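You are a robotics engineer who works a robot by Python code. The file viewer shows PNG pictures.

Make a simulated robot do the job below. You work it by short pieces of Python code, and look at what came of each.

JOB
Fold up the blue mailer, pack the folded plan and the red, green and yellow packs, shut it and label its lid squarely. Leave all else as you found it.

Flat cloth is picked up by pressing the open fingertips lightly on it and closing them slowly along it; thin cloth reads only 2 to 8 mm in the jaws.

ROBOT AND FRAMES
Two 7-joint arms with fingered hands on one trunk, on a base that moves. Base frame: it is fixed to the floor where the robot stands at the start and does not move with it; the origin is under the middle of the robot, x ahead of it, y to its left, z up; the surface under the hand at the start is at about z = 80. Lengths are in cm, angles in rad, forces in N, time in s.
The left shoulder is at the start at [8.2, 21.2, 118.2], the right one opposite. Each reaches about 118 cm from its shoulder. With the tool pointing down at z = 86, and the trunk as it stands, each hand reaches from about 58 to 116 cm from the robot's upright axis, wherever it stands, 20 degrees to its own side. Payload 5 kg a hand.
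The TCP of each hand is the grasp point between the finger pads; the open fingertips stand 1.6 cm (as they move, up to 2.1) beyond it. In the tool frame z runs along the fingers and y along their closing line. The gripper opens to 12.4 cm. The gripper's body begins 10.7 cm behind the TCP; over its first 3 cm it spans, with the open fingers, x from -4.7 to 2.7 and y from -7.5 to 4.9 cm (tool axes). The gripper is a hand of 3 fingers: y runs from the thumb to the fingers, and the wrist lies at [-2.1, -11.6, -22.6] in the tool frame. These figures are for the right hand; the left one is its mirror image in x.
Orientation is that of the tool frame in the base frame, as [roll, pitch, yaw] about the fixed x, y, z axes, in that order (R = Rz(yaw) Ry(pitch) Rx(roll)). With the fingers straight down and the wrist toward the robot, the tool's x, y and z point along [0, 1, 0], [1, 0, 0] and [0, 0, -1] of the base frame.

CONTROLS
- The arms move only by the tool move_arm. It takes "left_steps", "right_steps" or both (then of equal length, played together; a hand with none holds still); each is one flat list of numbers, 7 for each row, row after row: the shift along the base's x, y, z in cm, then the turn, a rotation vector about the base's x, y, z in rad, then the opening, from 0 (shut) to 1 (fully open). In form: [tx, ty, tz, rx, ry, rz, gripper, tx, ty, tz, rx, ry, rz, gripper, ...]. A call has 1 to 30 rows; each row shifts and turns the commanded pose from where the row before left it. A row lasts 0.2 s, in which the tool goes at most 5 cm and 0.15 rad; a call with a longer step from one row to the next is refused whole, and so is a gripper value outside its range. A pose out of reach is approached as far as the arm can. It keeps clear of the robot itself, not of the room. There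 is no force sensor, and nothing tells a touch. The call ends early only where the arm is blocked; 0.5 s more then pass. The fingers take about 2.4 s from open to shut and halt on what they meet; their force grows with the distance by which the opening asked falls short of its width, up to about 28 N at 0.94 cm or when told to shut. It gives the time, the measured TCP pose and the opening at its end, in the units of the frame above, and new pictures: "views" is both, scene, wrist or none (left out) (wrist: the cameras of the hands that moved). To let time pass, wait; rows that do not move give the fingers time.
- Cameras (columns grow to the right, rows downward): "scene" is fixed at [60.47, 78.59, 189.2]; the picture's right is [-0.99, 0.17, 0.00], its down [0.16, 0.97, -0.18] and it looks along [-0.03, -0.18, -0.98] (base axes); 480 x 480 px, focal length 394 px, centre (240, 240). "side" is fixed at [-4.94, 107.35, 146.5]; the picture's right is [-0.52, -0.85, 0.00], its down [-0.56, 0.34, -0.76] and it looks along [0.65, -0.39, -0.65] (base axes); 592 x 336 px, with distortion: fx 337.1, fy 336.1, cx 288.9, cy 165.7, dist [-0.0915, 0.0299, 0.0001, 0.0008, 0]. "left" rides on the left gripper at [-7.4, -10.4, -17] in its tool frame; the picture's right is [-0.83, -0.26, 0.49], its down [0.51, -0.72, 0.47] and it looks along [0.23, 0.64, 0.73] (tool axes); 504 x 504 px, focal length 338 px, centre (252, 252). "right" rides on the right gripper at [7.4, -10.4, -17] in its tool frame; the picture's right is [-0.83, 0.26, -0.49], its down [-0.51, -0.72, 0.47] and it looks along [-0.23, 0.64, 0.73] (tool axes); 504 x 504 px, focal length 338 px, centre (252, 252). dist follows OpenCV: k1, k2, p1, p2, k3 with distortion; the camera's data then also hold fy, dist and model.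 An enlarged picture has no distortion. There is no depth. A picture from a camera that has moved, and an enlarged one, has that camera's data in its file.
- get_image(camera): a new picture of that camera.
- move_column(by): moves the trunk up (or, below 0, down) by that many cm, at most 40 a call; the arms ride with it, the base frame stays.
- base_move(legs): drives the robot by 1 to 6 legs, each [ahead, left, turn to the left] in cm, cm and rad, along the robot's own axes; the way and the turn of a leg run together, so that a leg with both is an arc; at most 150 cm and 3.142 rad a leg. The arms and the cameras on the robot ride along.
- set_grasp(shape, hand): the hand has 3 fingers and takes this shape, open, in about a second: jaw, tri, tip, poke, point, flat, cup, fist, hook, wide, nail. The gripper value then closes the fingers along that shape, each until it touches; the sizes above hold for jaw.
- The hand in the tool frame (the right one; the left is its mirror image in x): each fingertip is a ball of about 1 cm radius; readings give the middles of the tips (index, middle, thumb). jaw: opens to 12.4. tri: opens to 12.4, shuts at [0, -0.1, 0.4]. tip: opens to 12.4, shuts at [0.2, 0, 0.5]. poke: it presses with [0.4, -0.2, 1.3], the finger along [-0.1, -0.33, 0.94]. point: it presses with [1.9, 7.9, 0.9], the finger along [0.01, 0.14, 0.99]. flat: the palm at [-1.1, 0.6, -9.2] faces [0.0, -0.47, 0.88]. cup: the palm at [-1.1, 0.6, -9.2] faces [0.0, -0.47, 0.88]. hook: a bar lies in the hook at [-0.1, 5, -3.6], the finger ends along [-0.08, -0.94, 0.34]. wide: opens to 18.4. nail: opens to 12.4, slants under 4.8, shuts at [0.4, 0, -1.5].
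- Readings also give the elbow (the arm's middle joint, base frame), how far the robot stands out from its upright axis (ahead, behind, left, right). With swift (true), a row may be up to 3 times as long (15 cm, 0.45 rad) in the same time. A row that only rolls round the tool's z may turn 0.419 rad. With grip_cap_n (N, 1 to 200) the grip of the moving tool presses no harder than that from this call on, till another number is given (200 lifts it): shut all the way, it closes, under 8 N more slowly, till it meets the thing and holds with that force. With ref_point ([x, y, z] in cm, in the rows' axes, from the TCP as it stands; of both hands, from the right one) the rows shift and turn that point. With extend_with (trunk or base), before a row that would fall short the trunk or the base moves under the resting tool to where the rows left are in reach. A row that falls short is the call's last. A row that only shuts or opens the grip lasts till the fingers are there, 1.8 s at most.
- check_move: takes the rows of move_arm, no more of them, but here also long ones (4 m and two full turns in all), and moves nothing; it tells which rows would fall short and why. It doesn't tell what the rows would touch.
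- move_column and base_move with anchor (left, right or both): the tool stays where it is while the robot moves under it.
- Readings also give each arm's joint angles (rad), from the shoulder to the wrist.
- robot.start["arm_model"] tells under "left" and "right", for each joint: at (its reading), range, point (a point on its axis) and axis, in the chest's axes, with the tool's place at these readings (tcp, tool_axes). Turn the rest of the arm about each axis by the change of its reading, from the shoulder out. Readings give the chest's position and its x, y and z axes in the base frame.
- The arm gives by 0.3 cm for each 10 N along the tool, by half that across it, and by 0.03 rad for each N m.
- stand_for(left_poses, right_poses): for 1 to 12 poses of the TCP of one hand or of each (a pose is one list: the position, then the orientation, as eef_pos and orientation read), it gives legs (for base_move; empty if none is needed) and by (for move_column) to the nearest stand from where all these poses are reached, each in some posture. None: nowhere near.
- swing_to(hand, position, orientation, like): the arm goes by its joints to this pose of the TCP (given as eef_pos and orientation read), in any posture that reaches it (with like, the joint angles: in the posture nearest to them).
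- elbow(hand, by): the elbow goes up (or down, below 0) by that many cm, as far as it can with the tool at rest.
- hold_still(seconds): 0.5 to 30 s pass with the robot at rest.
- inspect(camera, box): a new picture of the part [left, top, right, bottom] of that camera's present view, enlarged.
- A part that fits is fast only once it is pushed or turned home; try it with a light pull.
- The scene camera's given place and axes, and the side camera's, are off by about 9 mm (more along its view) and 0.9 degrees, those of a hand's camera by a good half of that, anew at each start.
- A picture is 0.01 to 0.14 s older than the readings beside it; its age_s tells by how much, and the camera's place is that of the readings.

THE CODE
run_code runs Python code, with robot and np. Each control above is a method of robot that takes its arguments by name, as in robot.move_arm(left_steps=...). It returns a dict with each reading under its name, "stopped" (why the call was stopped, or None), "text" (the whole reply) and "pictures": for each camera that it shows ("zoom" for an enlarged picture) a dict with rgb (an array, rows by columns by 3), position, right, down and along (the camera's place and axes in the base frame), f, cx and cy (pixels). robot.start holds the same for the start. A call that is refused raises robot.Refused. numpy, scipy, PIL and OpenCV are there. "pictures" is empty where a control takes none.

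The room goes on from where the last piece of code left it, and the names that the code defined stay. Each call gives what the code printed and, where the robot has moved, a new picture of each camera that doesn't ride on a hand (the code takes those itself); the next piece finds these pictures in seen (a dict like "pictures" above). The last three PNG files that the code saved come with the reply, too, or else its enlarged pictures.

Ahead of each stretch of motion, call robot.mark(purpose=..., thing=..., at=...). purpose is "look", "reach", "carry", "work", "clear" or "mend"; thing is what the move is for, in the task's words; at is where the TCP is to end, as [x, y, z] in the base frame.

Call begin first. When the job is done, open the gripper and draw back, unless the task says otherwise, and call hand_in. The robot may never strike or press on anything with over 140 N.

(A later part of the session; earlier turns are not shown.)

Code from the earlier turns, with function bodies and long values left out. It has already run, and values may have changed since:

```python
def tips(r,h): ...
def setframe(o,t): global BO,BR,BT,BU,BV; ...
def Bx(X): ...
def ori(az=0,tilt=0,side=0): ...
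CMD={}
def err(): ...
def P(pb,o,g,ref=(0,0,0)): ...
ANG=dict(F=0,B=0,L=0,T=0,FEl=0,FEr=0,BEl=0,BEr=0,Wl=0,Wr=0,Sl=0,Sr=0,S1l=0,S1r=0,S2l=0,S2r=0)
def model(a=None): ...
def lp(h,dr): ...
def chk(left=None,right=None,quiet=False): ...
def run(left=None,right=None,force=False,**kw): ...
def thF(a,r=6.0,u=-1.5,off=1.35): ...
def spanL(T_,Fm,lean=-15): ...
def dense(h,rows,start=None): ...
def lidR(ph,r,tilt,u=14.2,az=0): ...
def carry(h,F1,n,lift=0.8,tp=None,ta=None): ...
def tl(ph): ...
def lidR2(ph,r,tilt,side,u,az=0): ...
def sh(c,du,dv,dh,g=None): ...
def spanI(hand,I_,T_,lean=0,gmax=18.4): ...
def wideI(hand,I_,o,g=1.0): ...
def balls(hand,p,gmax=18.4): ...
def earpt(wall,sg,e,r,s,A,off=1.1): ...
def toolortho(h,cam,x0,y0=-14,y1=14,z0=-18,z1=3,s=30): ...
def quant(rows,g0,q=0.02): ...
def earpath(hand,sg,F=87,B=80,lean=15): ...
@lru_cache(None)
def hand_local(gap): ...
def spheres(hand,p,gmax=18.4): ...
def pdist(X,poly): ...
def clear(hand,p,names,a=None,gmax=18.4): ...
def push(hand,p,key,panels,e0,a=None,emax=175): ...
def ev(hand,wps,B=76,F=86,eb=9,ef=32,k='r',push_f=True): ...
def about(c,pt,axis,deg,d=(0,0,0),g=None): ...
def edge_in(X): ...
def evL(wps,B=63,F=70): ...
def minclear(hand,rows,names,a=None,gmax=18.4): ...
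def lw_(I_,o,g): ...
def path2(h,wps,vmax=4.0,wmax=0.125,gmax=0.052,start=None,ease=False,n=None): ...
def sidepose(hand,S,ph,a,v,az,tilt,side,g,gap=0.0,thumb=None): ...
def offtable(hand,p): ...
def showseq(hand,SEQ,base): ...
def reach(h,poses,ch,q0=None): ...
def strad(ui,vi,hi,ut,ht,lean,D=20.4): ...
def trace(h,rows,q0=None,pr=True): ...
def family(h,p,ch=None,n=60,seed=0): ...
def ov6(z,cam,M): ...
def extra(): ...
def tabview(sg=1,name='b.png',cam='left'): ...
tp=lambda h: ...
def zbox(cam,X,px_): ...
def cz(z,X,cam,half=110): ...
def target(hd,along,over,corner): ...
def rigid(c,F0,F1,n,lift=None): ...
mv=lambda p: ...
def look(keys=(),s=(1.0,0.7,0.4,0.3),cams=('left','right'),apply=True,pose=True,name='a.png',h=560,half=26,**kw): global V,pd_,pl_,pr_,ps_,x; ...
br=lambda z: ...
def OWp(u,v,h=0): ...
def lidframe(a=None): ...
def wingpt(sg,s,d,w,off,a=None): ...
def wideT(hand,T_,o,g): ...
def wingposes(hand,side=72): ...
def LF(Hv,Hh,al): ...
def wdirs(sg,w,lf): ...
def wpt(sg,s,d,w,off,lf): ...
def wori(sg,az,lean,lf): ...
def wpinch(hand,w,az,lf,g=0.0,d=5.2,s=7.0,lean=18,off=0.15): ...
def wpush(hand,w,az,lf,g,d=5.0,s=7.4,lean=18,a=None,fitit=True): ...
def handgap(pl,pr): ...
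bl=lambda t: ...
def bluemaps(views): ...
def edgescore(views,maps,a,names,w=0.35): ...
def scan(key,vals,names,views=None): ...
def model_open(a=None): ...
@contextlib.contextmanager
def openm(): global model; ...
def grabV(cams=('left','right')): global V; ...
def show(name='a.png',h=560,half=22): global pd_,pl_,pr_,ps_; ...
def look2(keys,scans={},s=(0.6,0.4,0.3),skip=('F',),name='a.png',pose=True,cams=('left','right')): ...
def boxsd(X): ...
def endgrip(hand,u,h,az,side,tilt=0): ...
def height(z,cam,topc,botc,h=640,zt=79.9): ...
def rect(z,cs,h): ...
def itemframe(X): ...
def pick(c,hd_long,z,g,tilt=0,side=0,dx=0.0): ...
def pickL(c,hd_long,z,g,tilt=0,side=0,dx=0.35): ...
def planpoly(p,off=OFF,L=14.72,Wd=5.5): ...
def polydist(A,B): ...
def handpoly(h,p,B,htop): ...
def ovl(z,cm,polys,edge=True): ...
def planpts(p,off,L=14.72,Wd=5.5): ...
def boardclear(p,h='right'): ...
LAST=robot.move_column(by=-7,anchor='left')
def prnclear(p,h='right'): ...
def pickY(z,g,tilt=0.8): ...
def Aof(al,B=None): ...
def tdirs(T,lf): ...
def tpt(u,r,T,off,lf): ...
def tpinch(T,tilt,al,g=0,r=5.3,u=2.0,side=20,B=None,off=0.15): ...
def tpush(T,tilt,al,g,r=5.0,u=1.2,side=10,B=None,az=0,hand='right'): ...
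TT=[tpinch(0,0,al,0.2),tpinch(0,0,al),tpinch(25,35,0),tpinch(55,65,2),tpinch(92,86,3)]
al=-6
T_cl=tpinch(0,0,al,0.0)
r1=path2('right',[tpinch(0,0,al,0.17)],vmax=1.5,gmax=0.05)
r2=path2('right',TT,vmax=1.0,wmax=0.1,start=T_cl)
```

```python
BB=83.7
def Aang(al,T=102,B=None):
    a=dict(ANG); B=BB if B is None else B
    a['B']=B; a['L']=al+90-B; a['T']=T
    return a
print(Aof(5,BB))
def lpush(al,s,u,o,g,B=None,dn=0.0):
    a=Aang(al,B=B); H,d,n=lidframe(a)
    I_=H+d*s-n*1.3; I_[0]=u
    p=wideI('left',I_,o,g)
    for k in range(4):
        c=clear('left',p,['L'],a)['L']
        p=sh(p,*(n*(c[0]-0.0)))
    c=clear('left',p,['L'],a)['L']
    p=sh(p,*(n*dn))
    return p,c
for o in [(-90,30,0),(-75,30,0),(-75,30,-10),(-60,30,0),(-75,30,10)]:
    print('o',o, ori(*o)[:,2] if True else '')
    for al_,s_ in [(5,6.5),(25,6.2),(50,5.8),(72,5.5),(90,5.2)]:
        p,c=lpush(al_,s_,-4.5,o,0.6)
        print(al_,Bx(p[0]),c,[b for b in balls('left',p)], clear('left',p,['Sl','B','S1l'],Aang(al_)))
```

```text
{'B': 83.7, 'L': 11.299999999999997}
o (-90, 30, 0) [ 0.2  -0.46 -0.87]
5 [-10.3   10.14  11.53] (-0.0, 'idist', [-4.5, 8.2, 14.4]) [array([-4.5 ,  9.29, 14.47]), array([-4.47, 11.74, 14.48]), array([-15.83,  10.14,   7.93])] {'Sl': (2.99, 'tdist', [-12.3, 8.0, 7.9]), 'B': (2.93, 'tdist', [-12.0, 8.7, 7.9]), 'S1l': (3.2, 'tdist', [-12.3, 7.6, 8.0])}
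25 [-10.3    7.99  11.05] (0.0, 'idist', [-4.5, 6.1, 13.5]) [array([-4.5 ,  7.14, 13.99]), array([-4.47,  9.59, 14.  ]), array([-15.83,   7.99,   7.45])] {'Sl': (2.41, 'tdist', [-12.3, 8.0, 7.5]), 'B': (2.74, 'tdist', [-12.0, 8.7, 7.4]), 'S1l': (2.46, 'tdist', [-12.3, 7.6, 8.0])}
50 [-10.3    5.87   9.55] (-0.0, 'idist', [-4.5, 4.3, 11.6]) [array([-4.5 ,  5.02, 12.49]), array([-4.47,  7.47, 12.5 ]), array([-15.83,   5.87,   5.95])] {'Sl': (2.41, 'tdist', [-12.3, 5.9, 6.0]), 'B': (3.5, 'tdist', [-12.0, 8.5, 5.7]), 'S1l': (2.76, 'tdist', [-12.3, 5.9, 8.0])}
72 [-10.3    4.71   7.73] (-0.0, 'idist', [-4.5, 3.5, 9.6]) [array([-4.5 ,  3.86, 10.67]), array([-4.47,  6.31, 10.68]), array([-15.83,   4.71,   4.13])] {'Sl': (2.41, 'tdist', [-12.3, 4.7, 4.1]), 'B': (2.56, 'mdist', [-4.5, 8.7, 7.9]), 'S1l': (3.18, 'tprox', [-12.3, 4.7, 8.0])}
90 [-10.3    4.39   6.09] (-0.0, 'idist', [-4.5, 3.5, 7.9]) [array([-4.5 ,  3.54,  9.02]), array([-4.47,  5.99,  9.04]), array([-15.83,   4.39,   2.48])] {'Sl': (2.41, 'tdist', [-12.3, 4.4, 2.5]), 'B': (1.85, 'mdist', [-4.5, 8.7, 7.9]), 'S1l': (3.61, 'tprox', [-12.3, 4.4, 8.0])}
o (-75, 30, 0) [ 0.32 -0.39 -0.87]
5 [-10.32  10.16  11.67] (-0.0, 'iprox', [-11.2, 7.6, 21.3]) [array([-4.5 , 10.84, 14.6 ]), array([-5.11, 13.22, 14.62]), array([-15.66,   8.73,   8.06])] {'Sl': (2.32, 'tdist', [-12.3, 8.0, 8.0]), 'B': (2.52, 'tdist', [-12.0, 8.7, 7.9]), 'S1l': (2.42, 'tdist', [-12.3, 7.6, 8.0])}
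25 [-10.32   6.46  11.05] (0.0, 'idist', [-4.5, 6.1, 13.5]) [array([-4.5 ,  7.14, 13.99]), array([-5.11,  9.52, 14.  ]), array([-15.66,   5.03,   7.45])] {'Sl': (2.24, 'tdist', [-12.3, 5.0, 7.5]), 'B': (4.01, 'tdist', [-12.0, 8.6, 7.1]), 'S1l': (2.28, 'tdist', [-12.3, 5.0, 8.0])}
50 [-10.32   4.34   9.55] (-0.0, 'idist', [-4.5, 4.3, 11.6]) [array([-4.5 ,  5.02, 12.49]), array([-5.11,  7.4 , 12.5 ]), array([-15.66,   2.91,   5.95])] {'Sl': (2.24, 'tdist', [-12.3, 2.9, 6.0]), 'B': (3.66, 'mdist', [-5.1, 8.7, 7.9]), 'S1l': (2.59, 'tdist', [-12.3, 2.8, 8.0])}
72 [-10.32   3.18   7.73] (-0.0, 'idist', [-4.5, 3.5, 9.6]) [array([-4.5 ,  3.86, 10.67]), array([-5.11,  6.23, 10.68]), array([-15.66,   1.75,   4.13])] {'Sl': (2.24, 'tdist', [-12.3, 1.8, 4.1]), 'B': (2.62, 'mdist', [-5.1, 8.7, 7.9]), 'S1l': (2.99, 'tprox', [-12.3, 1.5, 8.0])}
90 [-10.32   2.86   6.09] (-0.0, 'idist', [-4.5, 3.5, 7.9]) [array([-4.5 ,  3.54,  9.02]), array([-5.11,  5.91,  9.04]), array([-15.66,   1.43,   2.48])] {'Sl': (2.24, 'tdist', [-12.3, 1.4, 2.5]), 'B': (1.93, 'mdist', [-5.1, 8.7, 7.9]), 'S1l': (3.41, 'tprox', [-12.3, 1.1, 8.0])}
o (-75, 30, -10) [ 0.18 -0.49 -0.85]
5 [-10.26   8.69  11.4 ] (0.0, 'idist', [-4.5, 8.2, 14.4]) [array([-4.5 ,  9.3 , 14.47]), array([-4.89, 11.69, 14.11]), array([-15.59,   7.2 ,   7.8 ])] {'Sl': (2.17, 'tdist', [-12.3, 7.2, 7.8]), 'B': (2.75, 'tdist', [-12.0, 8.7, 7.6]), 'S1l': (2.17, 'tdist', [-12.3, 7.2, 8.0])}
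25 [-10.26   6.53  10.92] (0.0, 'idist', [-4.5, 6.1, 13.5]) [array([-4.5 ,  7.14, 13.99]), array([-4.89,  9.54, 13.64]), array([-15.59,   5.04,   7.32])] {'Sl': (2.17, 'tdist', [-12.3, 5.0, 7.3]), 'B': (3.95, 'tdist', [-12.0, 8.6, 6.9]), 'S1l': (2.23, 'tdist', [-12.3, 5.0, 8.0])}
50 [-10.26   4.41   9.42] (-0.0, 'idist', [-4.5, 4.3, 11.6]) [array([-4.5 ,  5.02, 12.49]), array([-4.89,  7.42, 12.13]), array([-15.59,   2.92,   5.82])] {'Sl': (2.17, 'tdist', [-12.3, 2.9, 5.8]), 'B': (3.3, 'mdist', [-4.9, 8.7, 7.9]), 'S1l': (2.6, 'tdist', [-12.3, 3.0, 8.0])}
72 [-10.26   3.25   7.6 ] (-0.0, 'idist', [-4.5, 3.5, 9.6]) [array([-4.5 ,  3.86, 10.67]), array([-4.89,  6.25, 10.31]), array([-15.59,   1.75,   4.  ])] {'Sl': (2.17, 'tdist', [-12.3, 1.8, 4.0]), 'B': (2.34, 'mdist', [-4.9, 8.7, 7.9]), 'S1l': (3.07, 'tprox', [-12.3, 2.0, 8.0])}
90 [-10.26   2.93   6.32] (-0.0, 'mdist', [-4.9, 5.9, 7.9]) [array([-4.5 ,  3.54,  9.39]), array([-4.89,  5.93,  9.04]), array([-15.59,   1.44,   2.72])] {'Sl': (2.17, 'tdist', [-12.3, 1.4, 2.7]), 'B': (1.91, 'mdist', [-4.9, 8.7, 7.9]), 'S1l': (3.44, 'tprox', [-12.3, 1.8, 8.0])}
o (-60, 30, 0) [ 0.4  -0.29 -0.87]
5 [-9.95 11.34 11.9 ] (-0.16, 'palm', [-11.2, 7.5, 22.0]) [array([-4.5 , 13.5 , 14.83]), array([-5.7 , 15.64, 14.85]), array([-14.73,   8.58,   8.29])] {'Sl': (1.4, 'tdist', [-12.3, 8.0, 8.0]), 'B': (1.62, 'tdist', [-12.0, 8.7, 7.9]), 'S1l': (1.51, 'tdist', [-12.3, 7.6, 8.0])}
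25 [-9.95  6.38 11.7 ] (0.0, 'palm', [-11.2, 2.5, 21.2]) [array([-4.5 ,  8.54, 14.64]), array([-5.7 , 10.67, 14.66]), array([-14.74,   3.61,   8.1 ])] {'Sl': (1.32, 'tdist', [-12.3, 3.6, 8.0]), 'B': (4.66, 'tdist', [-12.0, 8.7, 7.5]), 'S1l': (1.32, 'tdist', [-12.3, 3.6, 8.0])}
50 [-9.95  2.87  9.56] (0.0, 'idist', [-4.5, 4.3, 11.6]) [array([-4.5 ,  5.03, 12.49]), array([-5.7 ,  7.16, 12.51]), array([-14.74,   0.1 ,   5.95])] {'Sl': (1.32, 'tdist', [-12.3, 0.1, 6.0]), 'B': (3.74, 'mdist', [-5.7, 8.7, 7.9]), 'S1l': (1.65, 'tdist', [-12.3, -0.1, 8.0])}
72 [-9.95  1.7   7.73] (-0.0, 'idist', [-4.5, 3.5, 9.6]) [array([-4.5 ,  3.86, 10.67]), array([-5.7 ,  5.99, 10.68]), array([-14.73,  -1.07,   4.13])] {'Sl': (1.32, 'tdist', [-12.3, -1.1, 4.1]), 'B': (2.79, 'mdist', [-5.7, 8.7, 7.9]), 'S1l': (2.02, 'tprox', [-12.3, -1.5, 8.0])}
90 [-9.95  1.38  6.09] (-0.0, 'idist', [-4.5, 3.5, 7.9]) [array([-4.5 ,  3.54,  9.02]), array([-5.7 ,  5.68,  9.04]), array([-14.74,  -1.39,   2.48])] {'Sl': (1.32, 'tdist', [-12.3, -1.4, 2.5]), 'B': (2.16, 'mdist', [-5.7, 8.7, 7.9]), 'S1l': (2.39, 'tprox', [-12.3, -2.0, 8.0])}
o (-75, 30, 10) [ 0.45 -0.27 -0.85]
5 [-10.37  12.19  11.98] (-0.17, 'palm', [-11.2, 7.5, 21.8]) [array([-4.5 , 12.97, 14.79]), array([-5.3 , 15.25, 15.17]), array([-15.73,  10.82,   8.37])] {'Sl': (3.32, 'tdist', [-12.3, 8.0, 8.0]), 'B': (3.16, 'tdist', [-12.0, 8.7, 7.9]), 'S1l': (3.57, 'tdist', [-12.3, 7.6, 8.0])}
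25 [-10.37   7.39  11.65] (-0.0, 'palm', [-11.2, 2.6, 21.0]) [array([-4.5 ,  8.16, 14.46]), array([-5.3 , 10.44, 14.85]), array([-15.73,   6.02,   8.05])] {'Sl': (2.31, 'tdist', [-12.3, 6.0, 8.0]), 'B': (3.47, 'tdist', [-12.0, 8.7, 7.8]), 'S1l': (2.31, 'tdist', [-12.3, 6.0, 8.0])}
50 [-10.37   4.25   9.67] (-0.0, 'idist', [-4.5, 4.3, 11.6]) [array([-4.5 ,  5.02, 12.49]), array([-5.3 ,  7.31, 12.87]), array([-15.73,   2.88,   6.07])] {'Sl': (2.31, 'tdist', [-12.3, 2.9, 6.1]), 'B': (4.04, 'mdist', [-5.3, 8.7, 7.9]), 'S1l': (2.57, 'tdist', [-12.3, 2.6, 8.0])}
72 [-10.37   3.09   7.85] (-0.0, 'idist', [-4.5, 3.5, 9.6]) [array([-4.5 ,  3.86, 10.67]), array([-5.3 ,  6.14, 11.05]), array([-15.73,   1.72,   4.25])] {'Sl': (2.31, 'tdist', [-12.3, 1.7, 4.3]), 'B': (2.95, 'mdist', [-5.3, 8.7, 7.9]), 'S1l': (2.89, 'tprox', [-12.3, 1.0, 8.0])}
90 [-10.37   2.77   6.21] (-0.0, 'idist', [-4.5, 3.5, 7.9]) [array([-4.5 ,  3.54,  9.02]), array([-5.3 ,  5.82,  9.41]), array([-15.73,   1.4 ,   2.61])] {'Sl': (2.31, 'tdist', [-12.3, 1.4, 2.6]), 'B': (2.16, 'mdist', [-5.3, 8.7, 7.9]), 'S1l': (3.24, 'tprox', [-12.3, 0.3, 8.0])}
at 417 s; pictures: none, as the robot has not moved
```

```python
def rp(T,tilt,al,g,r=5.1,u=-1.5,side=10): return tpush(T,tilt,al,g,r=r,u=u,side=side,B=BB)[0]
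R_open=(CMD['right'][0],CMD['right'][1],0.1)
R1=rp(101,78,6,0.22,r=5.0,u=-1.5,side=14)
rowsR1=path2('right',[R1],vmax=1.0,wmax=0.06,start=R_open)
print(len(rowsR1),Bx(R1[0]),handgap(CMD['left'],R1))
SEQ=[(6,78,0.22,14,6.5,(-78,26,-12)),(25,72,0.22,12,6.2,(-77,26,-6)),(45,66,0.2,10,5.9,(-76,26,-2)),(58,61,0.18,10,5.7,(-75,26,0)),(68,57,0.16,10,5.6,(-75,26,0)),(73,55,0.15,10,5.5,(-75,26,0))]
RS=[];LS=[]
for al_,t_,g_,sd_,s_,o_ in SEQ:
    pr=rp(101,t_,al_,g_,r=5.0,side=sd_); pl,c=lpush(al_,s_,-4.5,o_,0.55)
    RS.append(pr);LS.append(pl)
    a=Aang(al_,101); tip=np.array(model(a)['T'])[3]
    print(al_,Bx(pr[0]),clear('right',pr,['T','F','Wr'],a),'tip',tip,c[1],handgap(pl,pr),offtable('right',pr),offtable('left',pl))
rr=path2('right',RS[1:],vmax=1.5,start=RS[0])
trace('right',rowsR1+rr)
L0=CMD['left']
LW=[P((-12.2,-4.0,8.0),(-90,12,0),0.22),P((-14.5,-4.0,11.3),(-88,20,0),0.24),P((-19,-1.5,12.3),(-84,26,-6),0.32),P((-20.5,5,12.3),(-80,26,-12),0.45),P((-17.5,10.3,12),(-78,26,-12),0.55),sh(LS[0],-0.5,1.2,0.2)]
rl=path2('left',LW,vmax=3.0,start=(L0[0],L0[1],0.22))
a=Aang(6,101)
for p in rl: print(Bx(p[0]),round(p[2],2),{k:v[:2] for k,v in clear('left',p,['T','L','Wl','Sl','S2l','F','B'],a).items()},handgap(p,R1)[0])
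trace('left',rl+path2('left',LS,vmax=1.5,start=rl[-1]))
```

```text
5 [-0.58  1.12 20.31] (7.4, 'palm', 'tdist')
6 [-0.58  1.12 20.31] {'T': (-0.0, 'mdist', [0.9, 2.8, 22.0]), 'F': (8.61, 'flange', [5.5, -7.8, 7.9]), 'Wr': (9.28, 'mdist', [11.0, 3.1, 20.7])} tip [-8.6   0.24 21.18] idist (7.3, 'imid', 'tdist') (8.63, 'flange') (7.95, 'tdist')
25 [-0.59 -3.89 17.46] {'T': (-0.0, 'mdist', [0.9, -1.6, 19.2]), 'F': (6.04, 'tdist', [-1.1, -7.8, 7.9]), 'Wr': (9.26, 'mdist', [11.0, -0.9, 18.0])} tip [-8.6  -3.63 17.69] idist (8.8, 'iprox', 'idist') (11.59, 'flange') (7.55, 'tdist')
45 [-0.59 -7.66 13.09] {'T': (-0.0, 'mdist', [0.9, -5.0, 14.8]), 'F': (1.38, 'tdist', [-1.1, -7.8, 7.9]), 'Wr': (9.24, 'mdist', [11.0, -3.9, 13.9])} tip [-8.6  -6.23 12.87] idist (9.9, 'imid', 'idist') (9.23, 'tdist') (6.48, 'tdist')
58 [-0.59 -9.12  9.81] {'T': (-0.0, 'mdist', [0.9, -6.2, 11.4]), 'F': (1.15, 'tdist', [-0.7, -7.8, 7.2]), 'Wr': (9.16, 'mmid', [11.0, -4.6, 12.5])} tip [-8.6  -6.97  9.37] idist (10.3, 'imid', 'imid') (6.2, 'tdist') (5.51, 'tdist')
68 [-0.59 -9.6   7.16] {'T': (-0.0, 'mdist', [0.9, -6.6, 8.6]), 'F': (-0.16, 'mdist', [1.1, -7.8, 7.9]), 'Wr': (9.04, 'mmid', [11.0, -5.2, 10.1])} tip [-8.6  -6.99  6.62] idist (10.2, 'idist', 'imid') (3.79, 'tdist') (4.68, 'tdist')
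73 [-0.59 -9.67  5.83] {'T': (-0.0, 'mmid', [1.1, -6.4, 9.1]), 'F': (-1.07, 'mdist', [0.9, -7.8, 7.4]), 'Wr': (8.97, 'mmid', [11.1, -5.3, 10.0])} tip [-8.6  -6.82  5.26] idist (10.1, 'idist', 'imid') (2.53, 'tdist') (4.22, 'tdist')
[ 1.16  0.58 -1.24  1.95 -1.31 -1.19  1.78] 0.002 [ 55. -27.  13.]
[ 1.16  0.56 -1.24  1.96 -1.28 -1.21  1.74] 0.001 [ 54. -27.  12.]
[ 1.15  0.54 -1.24  1.96 -1.25 -1.23  1.7 ] 0.001 [ 53. -27.  12.]
[ 1.14  0.52 -1.23  1.96 -1.23 -1.25  1.66] 0.001 [ 52. -27.  11.]
[ 1.13  0.5  -1.23  1.96 -1.21 -1.27  1.63] 0.001 [ 51. -27.  10.]
[ 1.11  0.49 -1.23  1.98 -1.19 -1.3   1.6 ] 0.001 [ 51. -28.  10.]
[ 1.09  0.48 -1.24  2.   -1.18 -1.32  1.57] 0.001 [ 51. -28.   9.]
[ 1.08  0.47 -1.24  2.02 -1.17 -1.34  1.54] 0.001 [ 50. -29.   9.]
[ 1.06  0.47 -1.25  2.04 -1.16 -1.36  1.52] 0.001 [ 50. -30.   8.]
[ 1.04  0.46 -1.25  2.05 -1.16 -1.38  1.5 ] 0.001 [ 50. -30.   7.]
[ 1.02  0.45 -1.26  2.05 -1.15 -1.4   1.49] 0.001 [ 50. -31.   7.]
[ 1.    0.44 -1.26  2.06 -1.15 -1.42  1.48] 0.001 [ 50. -32.   6.]
[ 0.99  0.43 -1.27  2.06 -1.14 -1.44  1.48] 0.001 [ 49. -33.   6.]
[ 0.97  0.43 -1.27  2.06 -1.13 -1.44  1.48] 0.001 [ 49. -33.   5.]
[ 0.95  0.43 -1.27  2.06 -1.11 -1.45  1.48] 0.001 [ 49. -34.   5.]
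[ 0.94  0.43 -1.27  2.05 -1.08 -1.45  1.48] 0.001 [ 49. -34.   5.]
[ 0.93  0.42 -1.26  2.05 -1.06 -1.45  1.49] 0.001 [ 49. -35.   4.]
[ 0.92  0.42 -1.26  2.04 -1.03 -1.45  1.5 ] 0.001 [ 49. -35.   4.]
[-12.04  -3.86   6.91] 0.22 {'T': (3.02, 'palm'), 'L': (7.69, 'palm'), 'Wl': (0.84, 'palm'), 'Sl': (1.59, 'tdist'), 'S2l': (1.47, 'idist'), 'F': (1.8, 'imid'), 'B': (9.75, 'mdist')} 6.9
[-12.88  -4.18   9.59] 0.23 {'T': (2.58, 'palm'), 'L': (7.92, 'palm'), 'Wl': (1.62, 'palm'), 'Sl': (2.05, 'mdist'), 'S2l': (1.57, 'mdist'), 'F': (2.39, 'idist'), 'B': (10.35, 'mdist')} 6.6
[-14.79  -3.87  11.44] 0.25 {'T': (3.32, 'mprox'), 'L': (8.41, 'mprox'), 'Wl': (1.59, 'mprox'), 'Sl': (3.1, 'mdist'), 'S2l': (3.05, 'mdist'), 'F': (4.25, 'idist'), 'B': (10.57, 'mdist')} 8.3
[-17.38  -2.5   12.13] 0.29 {'T': (3.84, 'mprox'), 'L': (7.02, 'mprox'), 'Wl': (1.23, 'mmid'), 'Sl': (4.3, 'mdist'), 'S2l': (4.53, 'mdist'), 'F': (6.24, 'idist'), 'B': (9.83, 'mdist')} 10.6
[-19.46  -1.07  12.3 ] 0.33 {'T': (4.94, 'mprox'), 'L': (6.36, 'mprox'), 'Wl': (2.59, 'mmid'), 'Sl': (5.46, 'mdist'), 'S2l': (5.82, 'mdist'), 'F': (8.21, 'idist'), 'B': (9.26, 'mdist')} 12.3
[-20.59   1.32  12.3 ] 0.38 {'T': (5.39, 'iprox'), 'L': (5.05, 'mmid'), 'Wl': (3.28, 'imid'), 'Sl': (6.01, 'mdist'), 'S2l': (6.41, 'mdist'), 'F': (10.45, 'idist'), 'B': (7.97, 'mdist')} 13.0
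[-20.76   4.12  12.3 ] 0.43 {'T': (5.58, 'iprox'), 'L': (3.54, 'mmid'), 'Wl': (3.19, 'imid'), 'Sl': (6.02, 'mdist'), 'S2l': (6.4, 'mdist'), 'F': (12.87, 'idist'), 'B': (6.62, 'mdist')} 13.2
[-19.72   6.6   12.24] 0.48 {'T': (5.05, 'iprox'), 'L': (2.05, 'imid'), 'Wl': (1.91, 'imid'), 'Sl': (5.51, 'mdist'), 'S2l': (5.85, 'mdist'), 'F': (14.92, 'idist'), 'B': (5.63, 'mdist')} 12.8
[-18.19   9.32  12.05] 0.53 {'T': (4.86, 'iprox'), 'L': (1.01, 'idist'), 'Wl': (1.01, 'idist'), 'Sl': (5.51, 'idist'), 'S2l': (5.68, 'idist'), 'F': (17.37, 'idist'), 'B': (5.51, 'idist')} 12.8
[-16.78  10.76  12.  ] 0.55 {'T': (5.16, 'iprox'), 'L': (1.83, 'idist'), 'Wl': (1.83, 'idist'), 'Sl': (6.11, 'idist'), 'S2l': (6.2, 'idist'), 'F': (18.81, 'idist'), 'B': (5.85, 'idist')} 12.6
[-14.07  10.98  12.05] 0.55 {'T': (4.44, 'iprox'), 'L': (2.06, 'idist'), 'Wl': (3.06, 'idist'), 'Sl': (6.18, 'tdist'), 'S2l': (6.89, 'tdist'), 'F': (17.92, 'tdist'), 'B': (5.97, 'idist')} 11.0
[-10.57  10.12  12.19] 0.55 {'T': (2.5, 'palm'), 'L': (1.21, 'idist'), 'Wl': (2.13, 'palm'), 'Sl': (2.69, 'tdist'), 'S2l': (3.38, 'tdist'), 'F': (16.05, 'tdist'), 'B': (2.87, 'tdist')} 8.5
[ 1.34  0.63 -0.77  1.43  1.75 -1.53 -1.25] 0.0 [-36. -45.  20.]
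[ 1.32  0.65 -0.72  1.43  1.83 -1.54 -1.25] 0.0 [-36. -45.  20.]
[ 1.32  0.66 -0.67  1.38  1.91 -1.56 -1.27] 0.0 [-37. -46.  20.]
[ 1.36  0.63 -0.66  1.25  1.97 -1.62 -1.3 ] 0.0 [-36. -44.  21.]
[ 1.4   0.6  -0.66  1.12  1.99 -1.67 -1.32] 0.0 [-35. -42.  22.]
[ 1.46  0.55 -0.68  0.97  1.98 -1.72 -1.35] 0.0 [-34. -39.  24.]
[ 1.54  0.48 -0.71  0.79  1.95 -1.76 -1.38] 0.0 [-32. -36.  26.]
[ 1.6   0.42 -0.73  0.66  1.93 -1.76 -1.42] 0.0 [-29. -33.  28.]
[ 1.66  0.34 -0.74  0.5   1.91 -1.76 -1.47] 0.001 [-26. -30.  30.]
[ 1.7   0.29 -0.75  0.41  1.9  -1.75 -1.5 ] 0.001 [-24. -29.  31.]
[ 1.66  0.3  -0.75  0.52  1.9  -1.7  -1.44] 0.0 [-25. -30.  29.]
[ 1.59  0.33 -0.74  0.71  1.91 -1.64 -1.33] 0.001 [-26. -31.  26.]
[ 1.54  0.36 -0.73  0.82  1.92 -1.61 -1.29] 0.0 [-27. -33.  25.]
[ 1.47  0.43 -0.71  0.99  1.91 -1.52 -1.25] 0.0 [-29. -36.  23.]
[ 1.41  0.48 -0.69  1.12  1.89 -1.45 -1.22] 0.0 [-31. -39.  21.]
[ 1.36  0.52 -0.68  1.22  1.88 -1.39 -1.21] 0.0 [-32. -41.  19.]
[ 1.31  0.55 -0.66  1.29  1.86 -1.33 -1.21] 0.0 [-33. -43.  18.]
[ 1.29  0.56 -0.66  1.3   1.86 -1.32 -1.22] 0.001 [-33. -44.  18.]
at 417 s; pictures: none, as the robot has not moved
```

```python
UR=-2.4
R1=rp(101,78,6,0.22,r=5.0,u=UR,side=14)
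rowsR1=path2('right',[R1],vmax=0.9,wmax=0.06,start=R_open)
print(len(rowsR1),handgap(CMD['left'],R1))
robot.mark(purpose='work',thing="fold the lid's tuck flap past square",at=[float(x) for x in R1[0]])
r=run(right=[R_open]+quant(rowsR1,0.1))
print(LAST['right_finger_gap'],err(),LAST['stopped'])
ANG['T']=100
look2(['T','L','B'],scans={'L':(0,25,['T','Wl','Wr']),'T':(70,120,['T'])})
print(ANG,BO,np.degrees(BT))
```

```text
6 (6.5, 'palm', 'tdist')
l meas-cmd B [-0.18 -0.03  0.44] rot [0.47 0.31 0.75]
r meas-cmd B [-0.2  -0.09  0.41] rot [ 0.64 -0.16  0.13]
4.16 None None
L 19.0 [18. 22.] 146 80
T 85.0 [84. 86.] 94 64
fit n 450 med 0.068 d [-0.13 -0.04 -0.09] {'T': (77.5, 1.9), 'L': (21.3, 0.3), 'B': (83.5, 0.2)} sd [0.01 0.01 0.06]
{'F': 90.70165934918714, 'B': 83.52428091638798, 'L': 21.301720844312648, 'T': 77.45611918263715, 'FEl': 87.62696713613595, 'FEr': 90, 'BEl': 86.54376959903921, 'BEr': 90, 'Wl': 89.91291890495931, 'Wr': 93.15407758128761, 'Sl': 90, 'Sr': 90, 'S1l': 89, 'S1r': 89, 'S2l': 92, 'S2r': 92} [48.22 58.24 79.9 ] 23.99327240966078
at 420 s; pictures: scene, side, a.png
```

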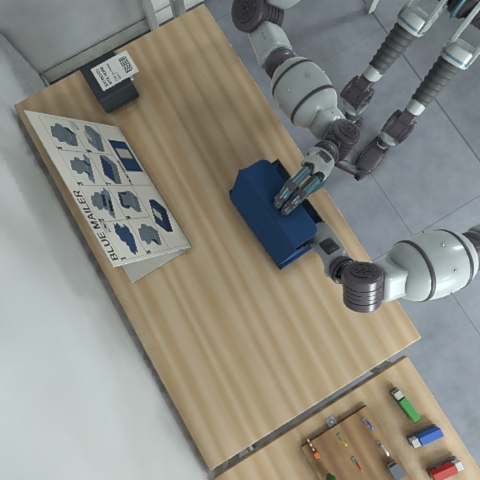

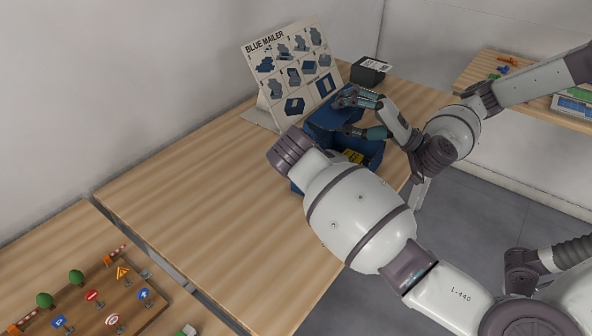

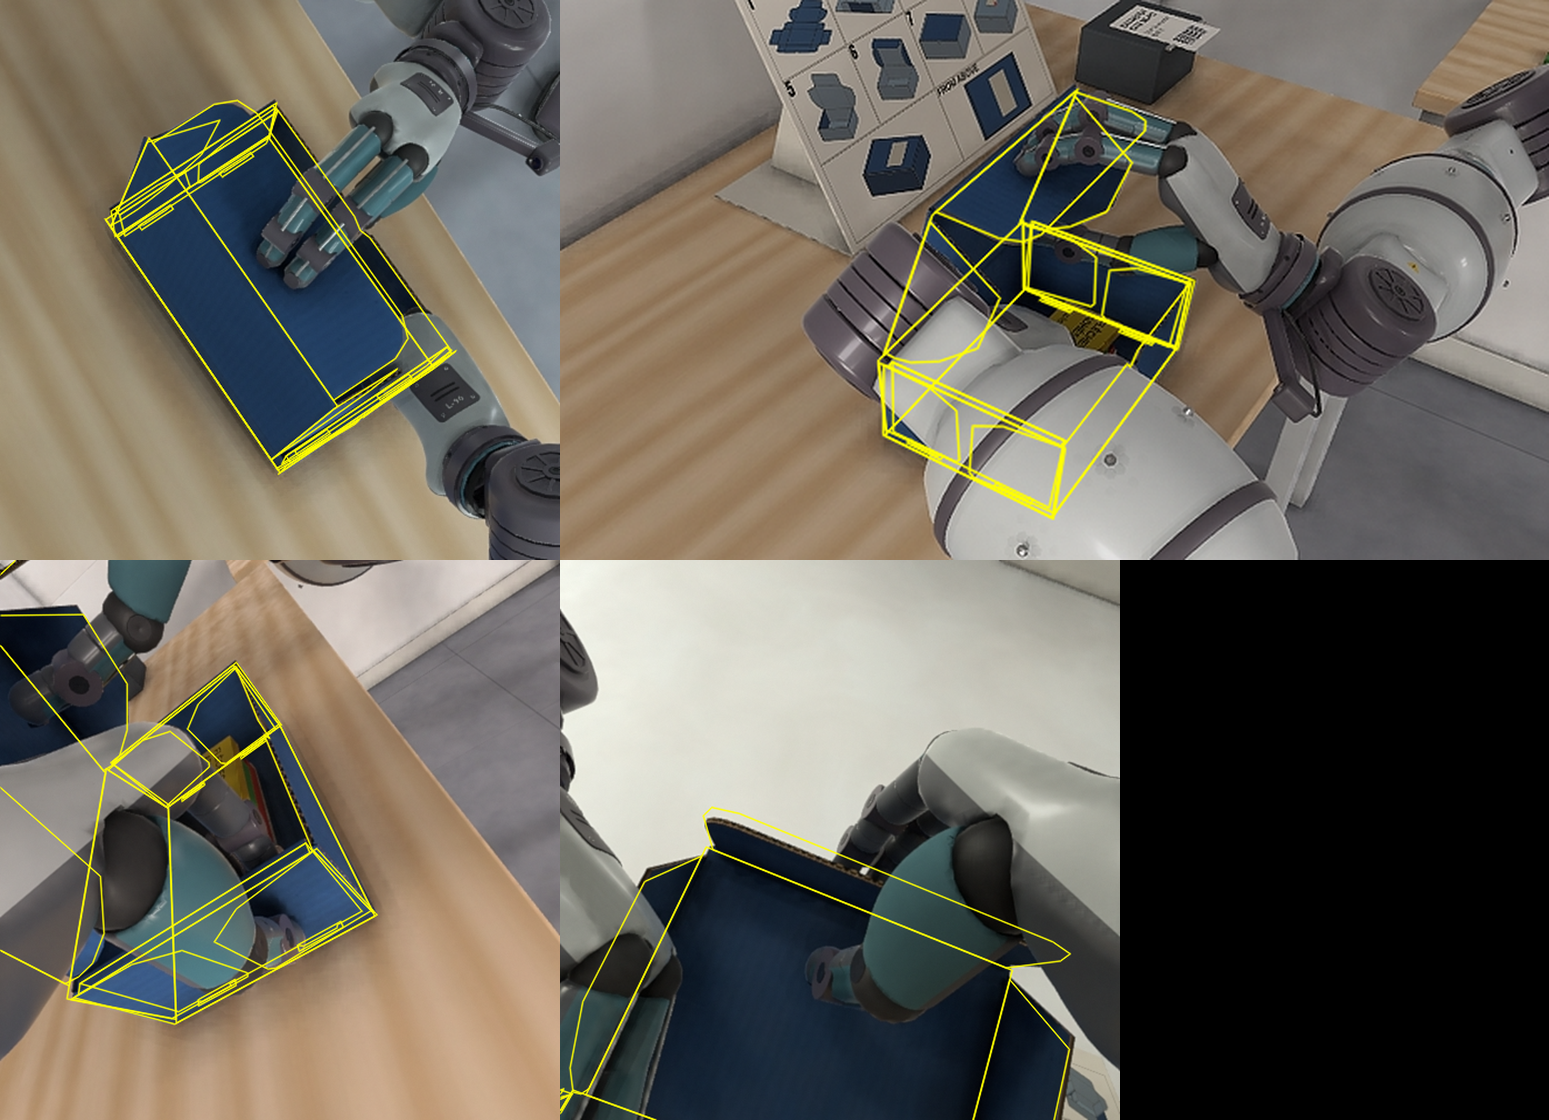

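```python
print(tips(LAST,'right'))
def tp(T,tilt,al,g,r=5.6,u=-1.0,side=14): return tpinch(T,tilt,al,g,r=r,u=u,side=side,B=BB)
M1=rp(52,62,2,0.22,r=3.6,u=UR,side=14)
M2=tp(39,45,0,0.22)
rows=path2('right',[M1,M2],vmax=1.6,wmax=0.1)
for p in rows: print(Bx(p[0]),balls('right',p)[1],balls('right',p)[2],handgap(CMD['left'],p)[0])
print(chk(right=rows))
robot.mark(purpose='mend',thing="the lid's tuck flap: take it again nearer its edge",at=[float(x) for x in M2[0]])
r=run(right=rows)
print(LAST['right_finger_gap'],err(),LAST['stopped'])
ANG['T']=40; ANG['L']=7
look2(['T','L','B'],scans={'L':(-5,20,['Wl','Wr']),'T':(20,70,['T'])})
print(ANG,BO,np.degrees(BT))
```

```text
[[ 49.04  61.34 103.66]
 [ 50.47  59.62 103.65]
 [ 48.25  60.02  97.69]]
[-1.49  2.54 21.43] [-0.04  4.14 23.97] [-1.59  2.02 18.48] 7.2
[-1.57  3.66 22.61] [-0.12  5.52 25.04] [-1.67  2.85 19.66] 7.9
[-1.48  4.39 23.83] [-0.03  6.49 26.14] [-1.58  3.28 20.92] 8.9
[-1.28  4.84 25.1 ] [ 0.18  7.16 27.2 ] [-1.38  3.45 22.31] 9.9
[-1.11  5.18 26.44] [ 0.35  7.7  28.29] [-1.21  3.52 23.8 ] 11.0
[-1.    5.33 27.82] [ 0.46  8.02 29.41] [-1.1   3.42 25.36] 12.1
CHECK: every row is in reach
True
l meas-cmd B [-0.18 -0.02  0.44] rot [0.18 0.26 0.58]
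r meas-cmd B [-0.23 -0.04  0.04] rot [-0.1  -0.07  0.19]
4.15 None None
L 9.0 [ 8. 10.] 128 64
T 44.0 [44. 44.] 144 54
fit n 528 med 0.078 d [0.06 0.07 0.08] {'T': (34.8, 1.0), 'L': (10.0, 0.3), 'B': (83.8, 0.2)} sd [0.01 0.01 0.06]
{'F': 90.70165934918714, 'B': 83.81640294846186, 'L': 10.042437446570144, 'T': 34.806687450136714, 'FEl': 87.62696713613595, 'FEr': 90, 'BEl': 86.54376959903921, 'BEr': 90, 'Wl': 89.91291890495931, 'Wr': 93.15407758128761, 'Sl': 90, 'Sr': 90, 'S1l': 89, 'S1r': 89, 'S2l': 92, 'S2r': 92} [48.3  58.21 79.9 ] 24.0758480860127
at 422 s; pictures: scene, side, a.png
```

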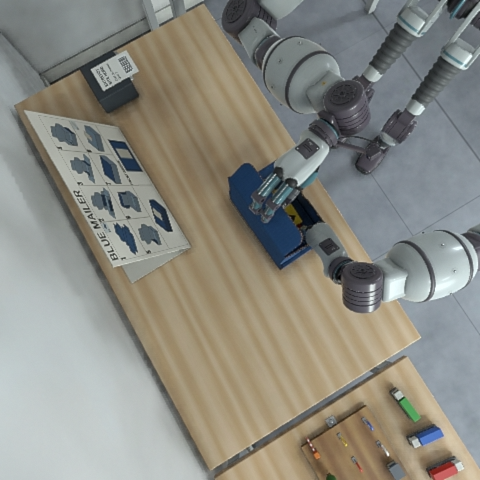

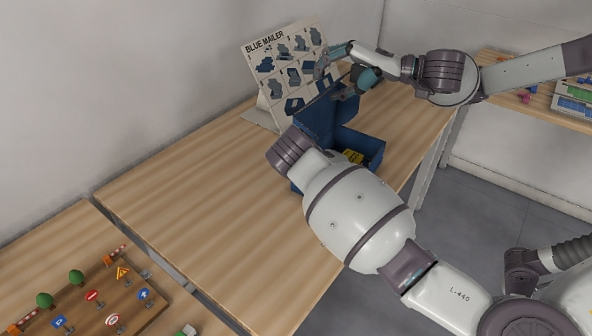

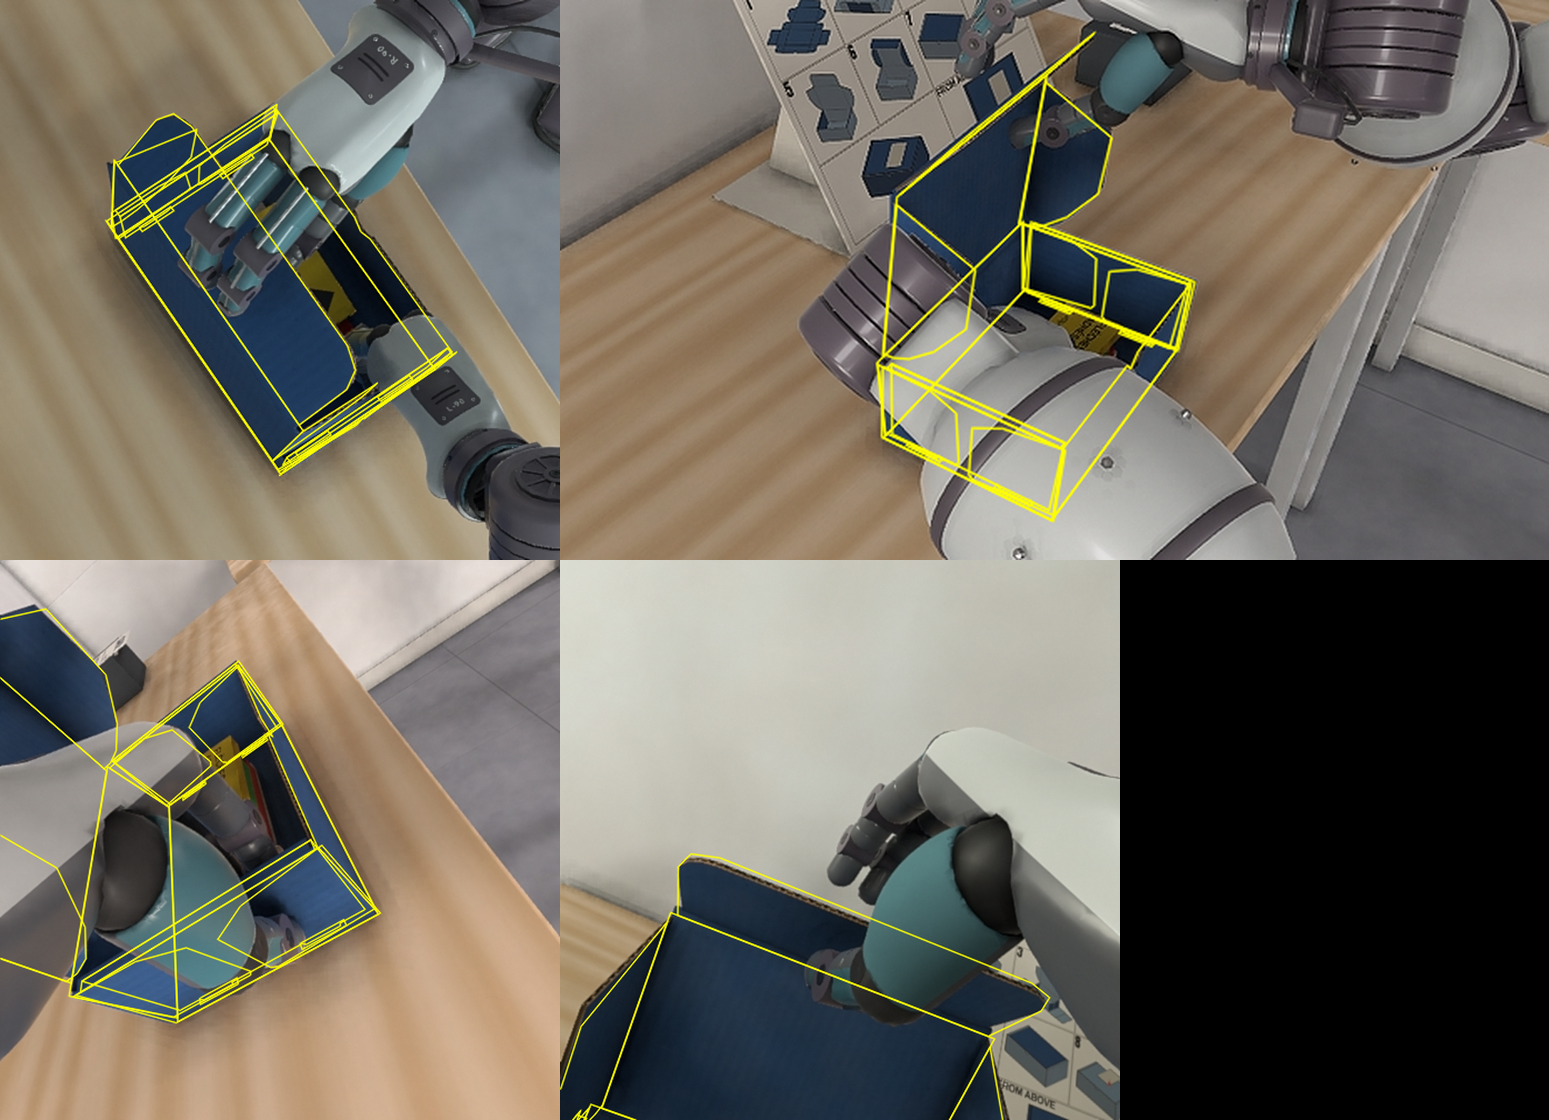

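```python
ANG['T']=43;ANG['L']=9.2
Pa=tp(43,48,3,0.14,r=6.0); Pb=tp(43,48,3,0.0,r=6.0)
ra=path2('right',[Pa],vmax=1.0,gmax=0.05)
TT=[tp(66,72,2,0,r=5.9),tp(101,87,2,0,r=5.7)]
rb=path2('right',TT,vmax=0.8,wmax=0.08,start=Pb)
print(len(ra),len(rb),Bx(TT[-1][0]),handgap(CMD['left'],TT[-1]))
ok=chk(right=ra+[Pb]+rb)
if ok:
    robot.mark(purpose='mend',thing="pinch the lid's tuck flap nearer its edge",at=[float(x) for x in Pb[0]])
    run(right=quant(ra,CMD['right'][2])+[Pb])
    print(LAST['right_finger_gap'],err())
    if LAST['right_finger_gap']<0.8:
        robot.mark(purpose='work',thing="fold the lid's tuck flap past square",at=[float(x) for x in TT[-1][0]])
        run(right=rb)
        print(LAST['right_finger_gap'],err(),LAST['stopped'])
    ANG['T']=95
    look2(['L','B'],scans={'L':(-5,25,['Wl','Wr']),'T':(70,120,['T'])})
    print(ANG,BO,np.degrees(BT)); print([Bx(t) for t in tips(LAST,'right')])
```

```text
2 10 [-1.    2.61 22.23] (8.7, 'palm', 'tprox')
CHECK: every row is in reach
l meas-cmd B [-0.19 -0.03  0.43] rot [0.18 0.26 0.58]
r meas-cmd B [-0.21 -0.09  0.08] rot [-0.14  0.11  0.24]
0.0 None
l meas-cmd B [-0.18 -0.04  0.44] rot [0.18 0.26 0.58]
r meas-cmd B [-0.25 -0.11  0.4 ] rot [ 0.36 -0.13  0.11]
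0.01 None None
L 8.5 [ 7. 10.] 122 64
T 98.0 [ 96. 100.] 112 56
fit n 480 med 0.07 d [ 0.09  0.   -0.05] {'L': (8.8, 0.3), 'B': (83.9, 0.2)} sd [0.02 0.01 0.06]
{'F': 90.70165934918714, 'B': 83.91250241216767, 'L': 8.7969802231357, 'T': 98.0, 'FEl': 87.62696713613595, 'FEr': 90, 'BEl': 86.54376959903921, 'BEr': 90, 'Wl': 89.91291890495931, 'Wr': 93.15407758128761, 'Sl': 90, 'Sr': 90, 'S1l': 89, 'S1r': 89, 'S2l': 92, 'S2r': 92} [48.35 58.13 79.9 ] 24.021573947127187
[array([-2.12,  2.77, 23.4 ]), array([ 0.02,  3.36, 23.42]), array([-1.46,  2.79, 21.66])]
at 427 s; pictures: scene, side, a.png
```

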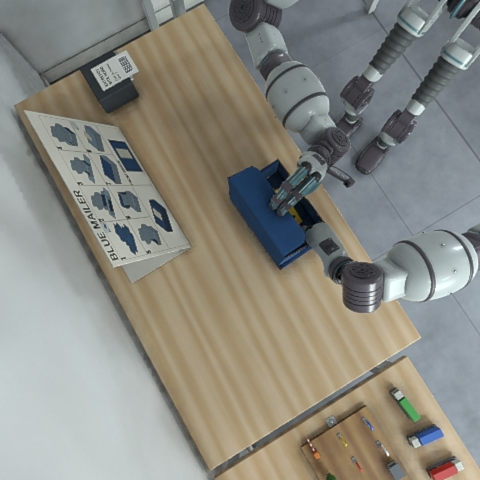

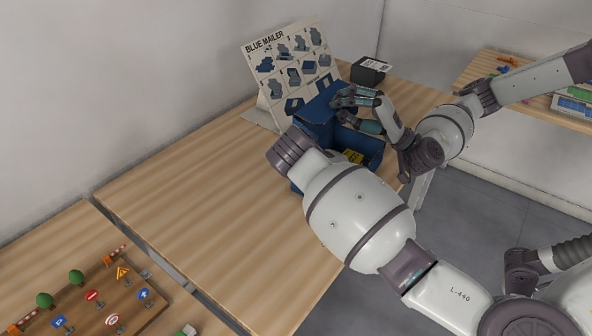

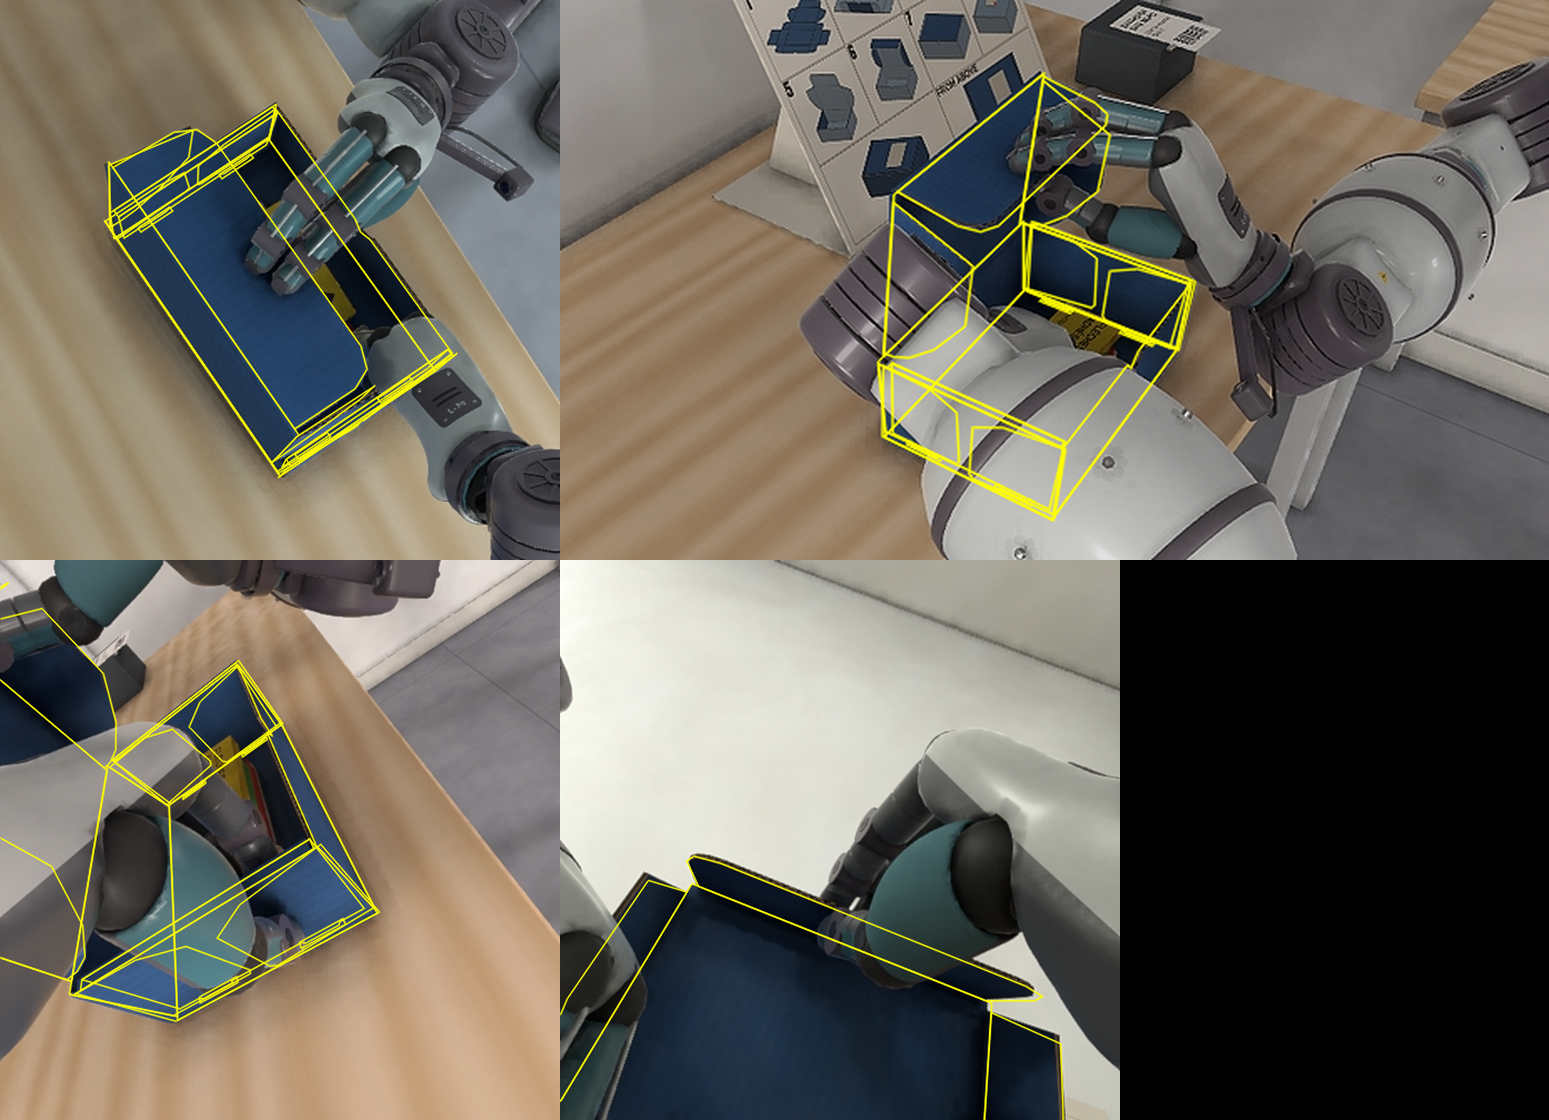

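```python
BB=83.8
L0=CMD['left']
LS0,c=lpush(3,6.6,-4.5,(-78,24,-12),0.55); print(c,Bx(LS0[0]))
Lopen=(L0[0],L0[1],0.2)
LW=[P((-12.1,-4.0,8.0),(-90,11,0),0.22),P((-14.5,-4.0,11.3),(-88,17,0),0.24),P((-18.8,-1.5,12.6),(-84,19,-6),0.3),P((-20.3,5,12.8),(-80,20,-12),0.42),P((-17.8,10.6,12.6),(-78,21,-12),0.55),sh(LS0,-0.3,0.9,0.1)]
rl=path2('left',LW,vmax=3.0,start=Lopen)
a=Aang(3,98)
for p in rl: print(Bx(p[0]),round(p[2],2),{k:v[0] for k,v in clear('left',p,['T','L','Wl','Sl','S2l','F','B'],a).items()},handgap(p,CMD['right'])[0])
ok=chk(left=[Lopen]+rl)
```

```text
(-0.0, 'idist', [-4.5, 8.4, 14.5]) [-10.15   9.23  12.25]
[-11.99  -3.87   7.02] 0.21 {'T': 3.83, 'L': 8.23, 'Wl': 1.38, 'Sl': 1.51, 'S2l': 1.46, 'F': 1.8, 'B': 9.76} 8.1
[-12.91  -4.19   9.74] 0.23 {'T': 3.06, 'L': 8.54, 'Wl': 1.98, 'Sl': 2.07, 'S2l': 1.6, 'F': 2.43, 'B': 10.36} 7.5
[-14.98  -3.77  11.56] 0.25 {'T': 3.84, 'L': 8.75, 'Wl': 1.96, 'Sl': 3.04, 'S2l': 3.01, 'F': 4.29, 'B': 10.44} 8.8
[-17.63  -2.29  12.41] 0.28 {'T': 4.33, 'L': 7.2, 'Wl': 1.19, 'Sl': 4.3, 'S2l': 4.56, 'F': 6.41, 'B': 9.62} 10.7
[-19.55  -0.58  12.67] 0.32 {'T': 5.05, 'L': 6.01, 'Wl': 2.42, 'Sl': 5.37, 'S2l': 5.74, 'F': 8.51, 'B': 8.81} 12.0
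[-20.51   2.45  12.77] 0.37 {'T': 5.06, 'L': 4.27, 'Wl': 2.89, 'Sl': 5.88, 'S2l': 6.28, 'F': 11.3, 'B': 7.21} 12.4
[-20.2    5.21  12.8 ] 0.43 {'T': 4.92, 'L': 2.61, 'Wl': 2.32, 'Sl': 5.65, 'S2l': 5.99, 'F': 13.7, 'B': 5.96} 12.2
[-19.14   7.61  12.74] 0.48 {'T': 4.33, 'L': 0.99, 'Wl': 0.97, 'Sl': 5.49, 'S2l': 5.74, 'F': 15.78, 'B': 5.48} 11.9
[-18.14   9.84  12.64] 0.53 {'T': 4.4, 'L': 1.03, 'Wl': 1.03, 'Sl': 5.75, 'S2l': 5.92, 'F': 17.94, 'B': 5.68} 11.9
[-17.12  11.09  12.55] 0.55 {'T': 4.74, 'L': 1.89, 'Wl': 1.89, 'Sl': 6.35, 'S2l': 6.47, 'F': 19.2, 'B': 6.09} 11.9
[-14.26  11.1   12.46] 0.55 {'T': 3.77, 'L': 1.88, 'Wl': 2.68, 'Sl': 6.66, 'S2l': 7.07, 'F': 18.18, 'B': 6.11} 10.0
[-10.45  10.13  12.35] 0.55 {'T': 1.63, 'L': 0.9, 'Wl': 1.35, 'Sl': 2.79, 'S2l': 3.46, 'F': 16.06, 'B': 2.97} 7.3
CHECK: every row is in reach
at 427 s; pictures: scene, side
```

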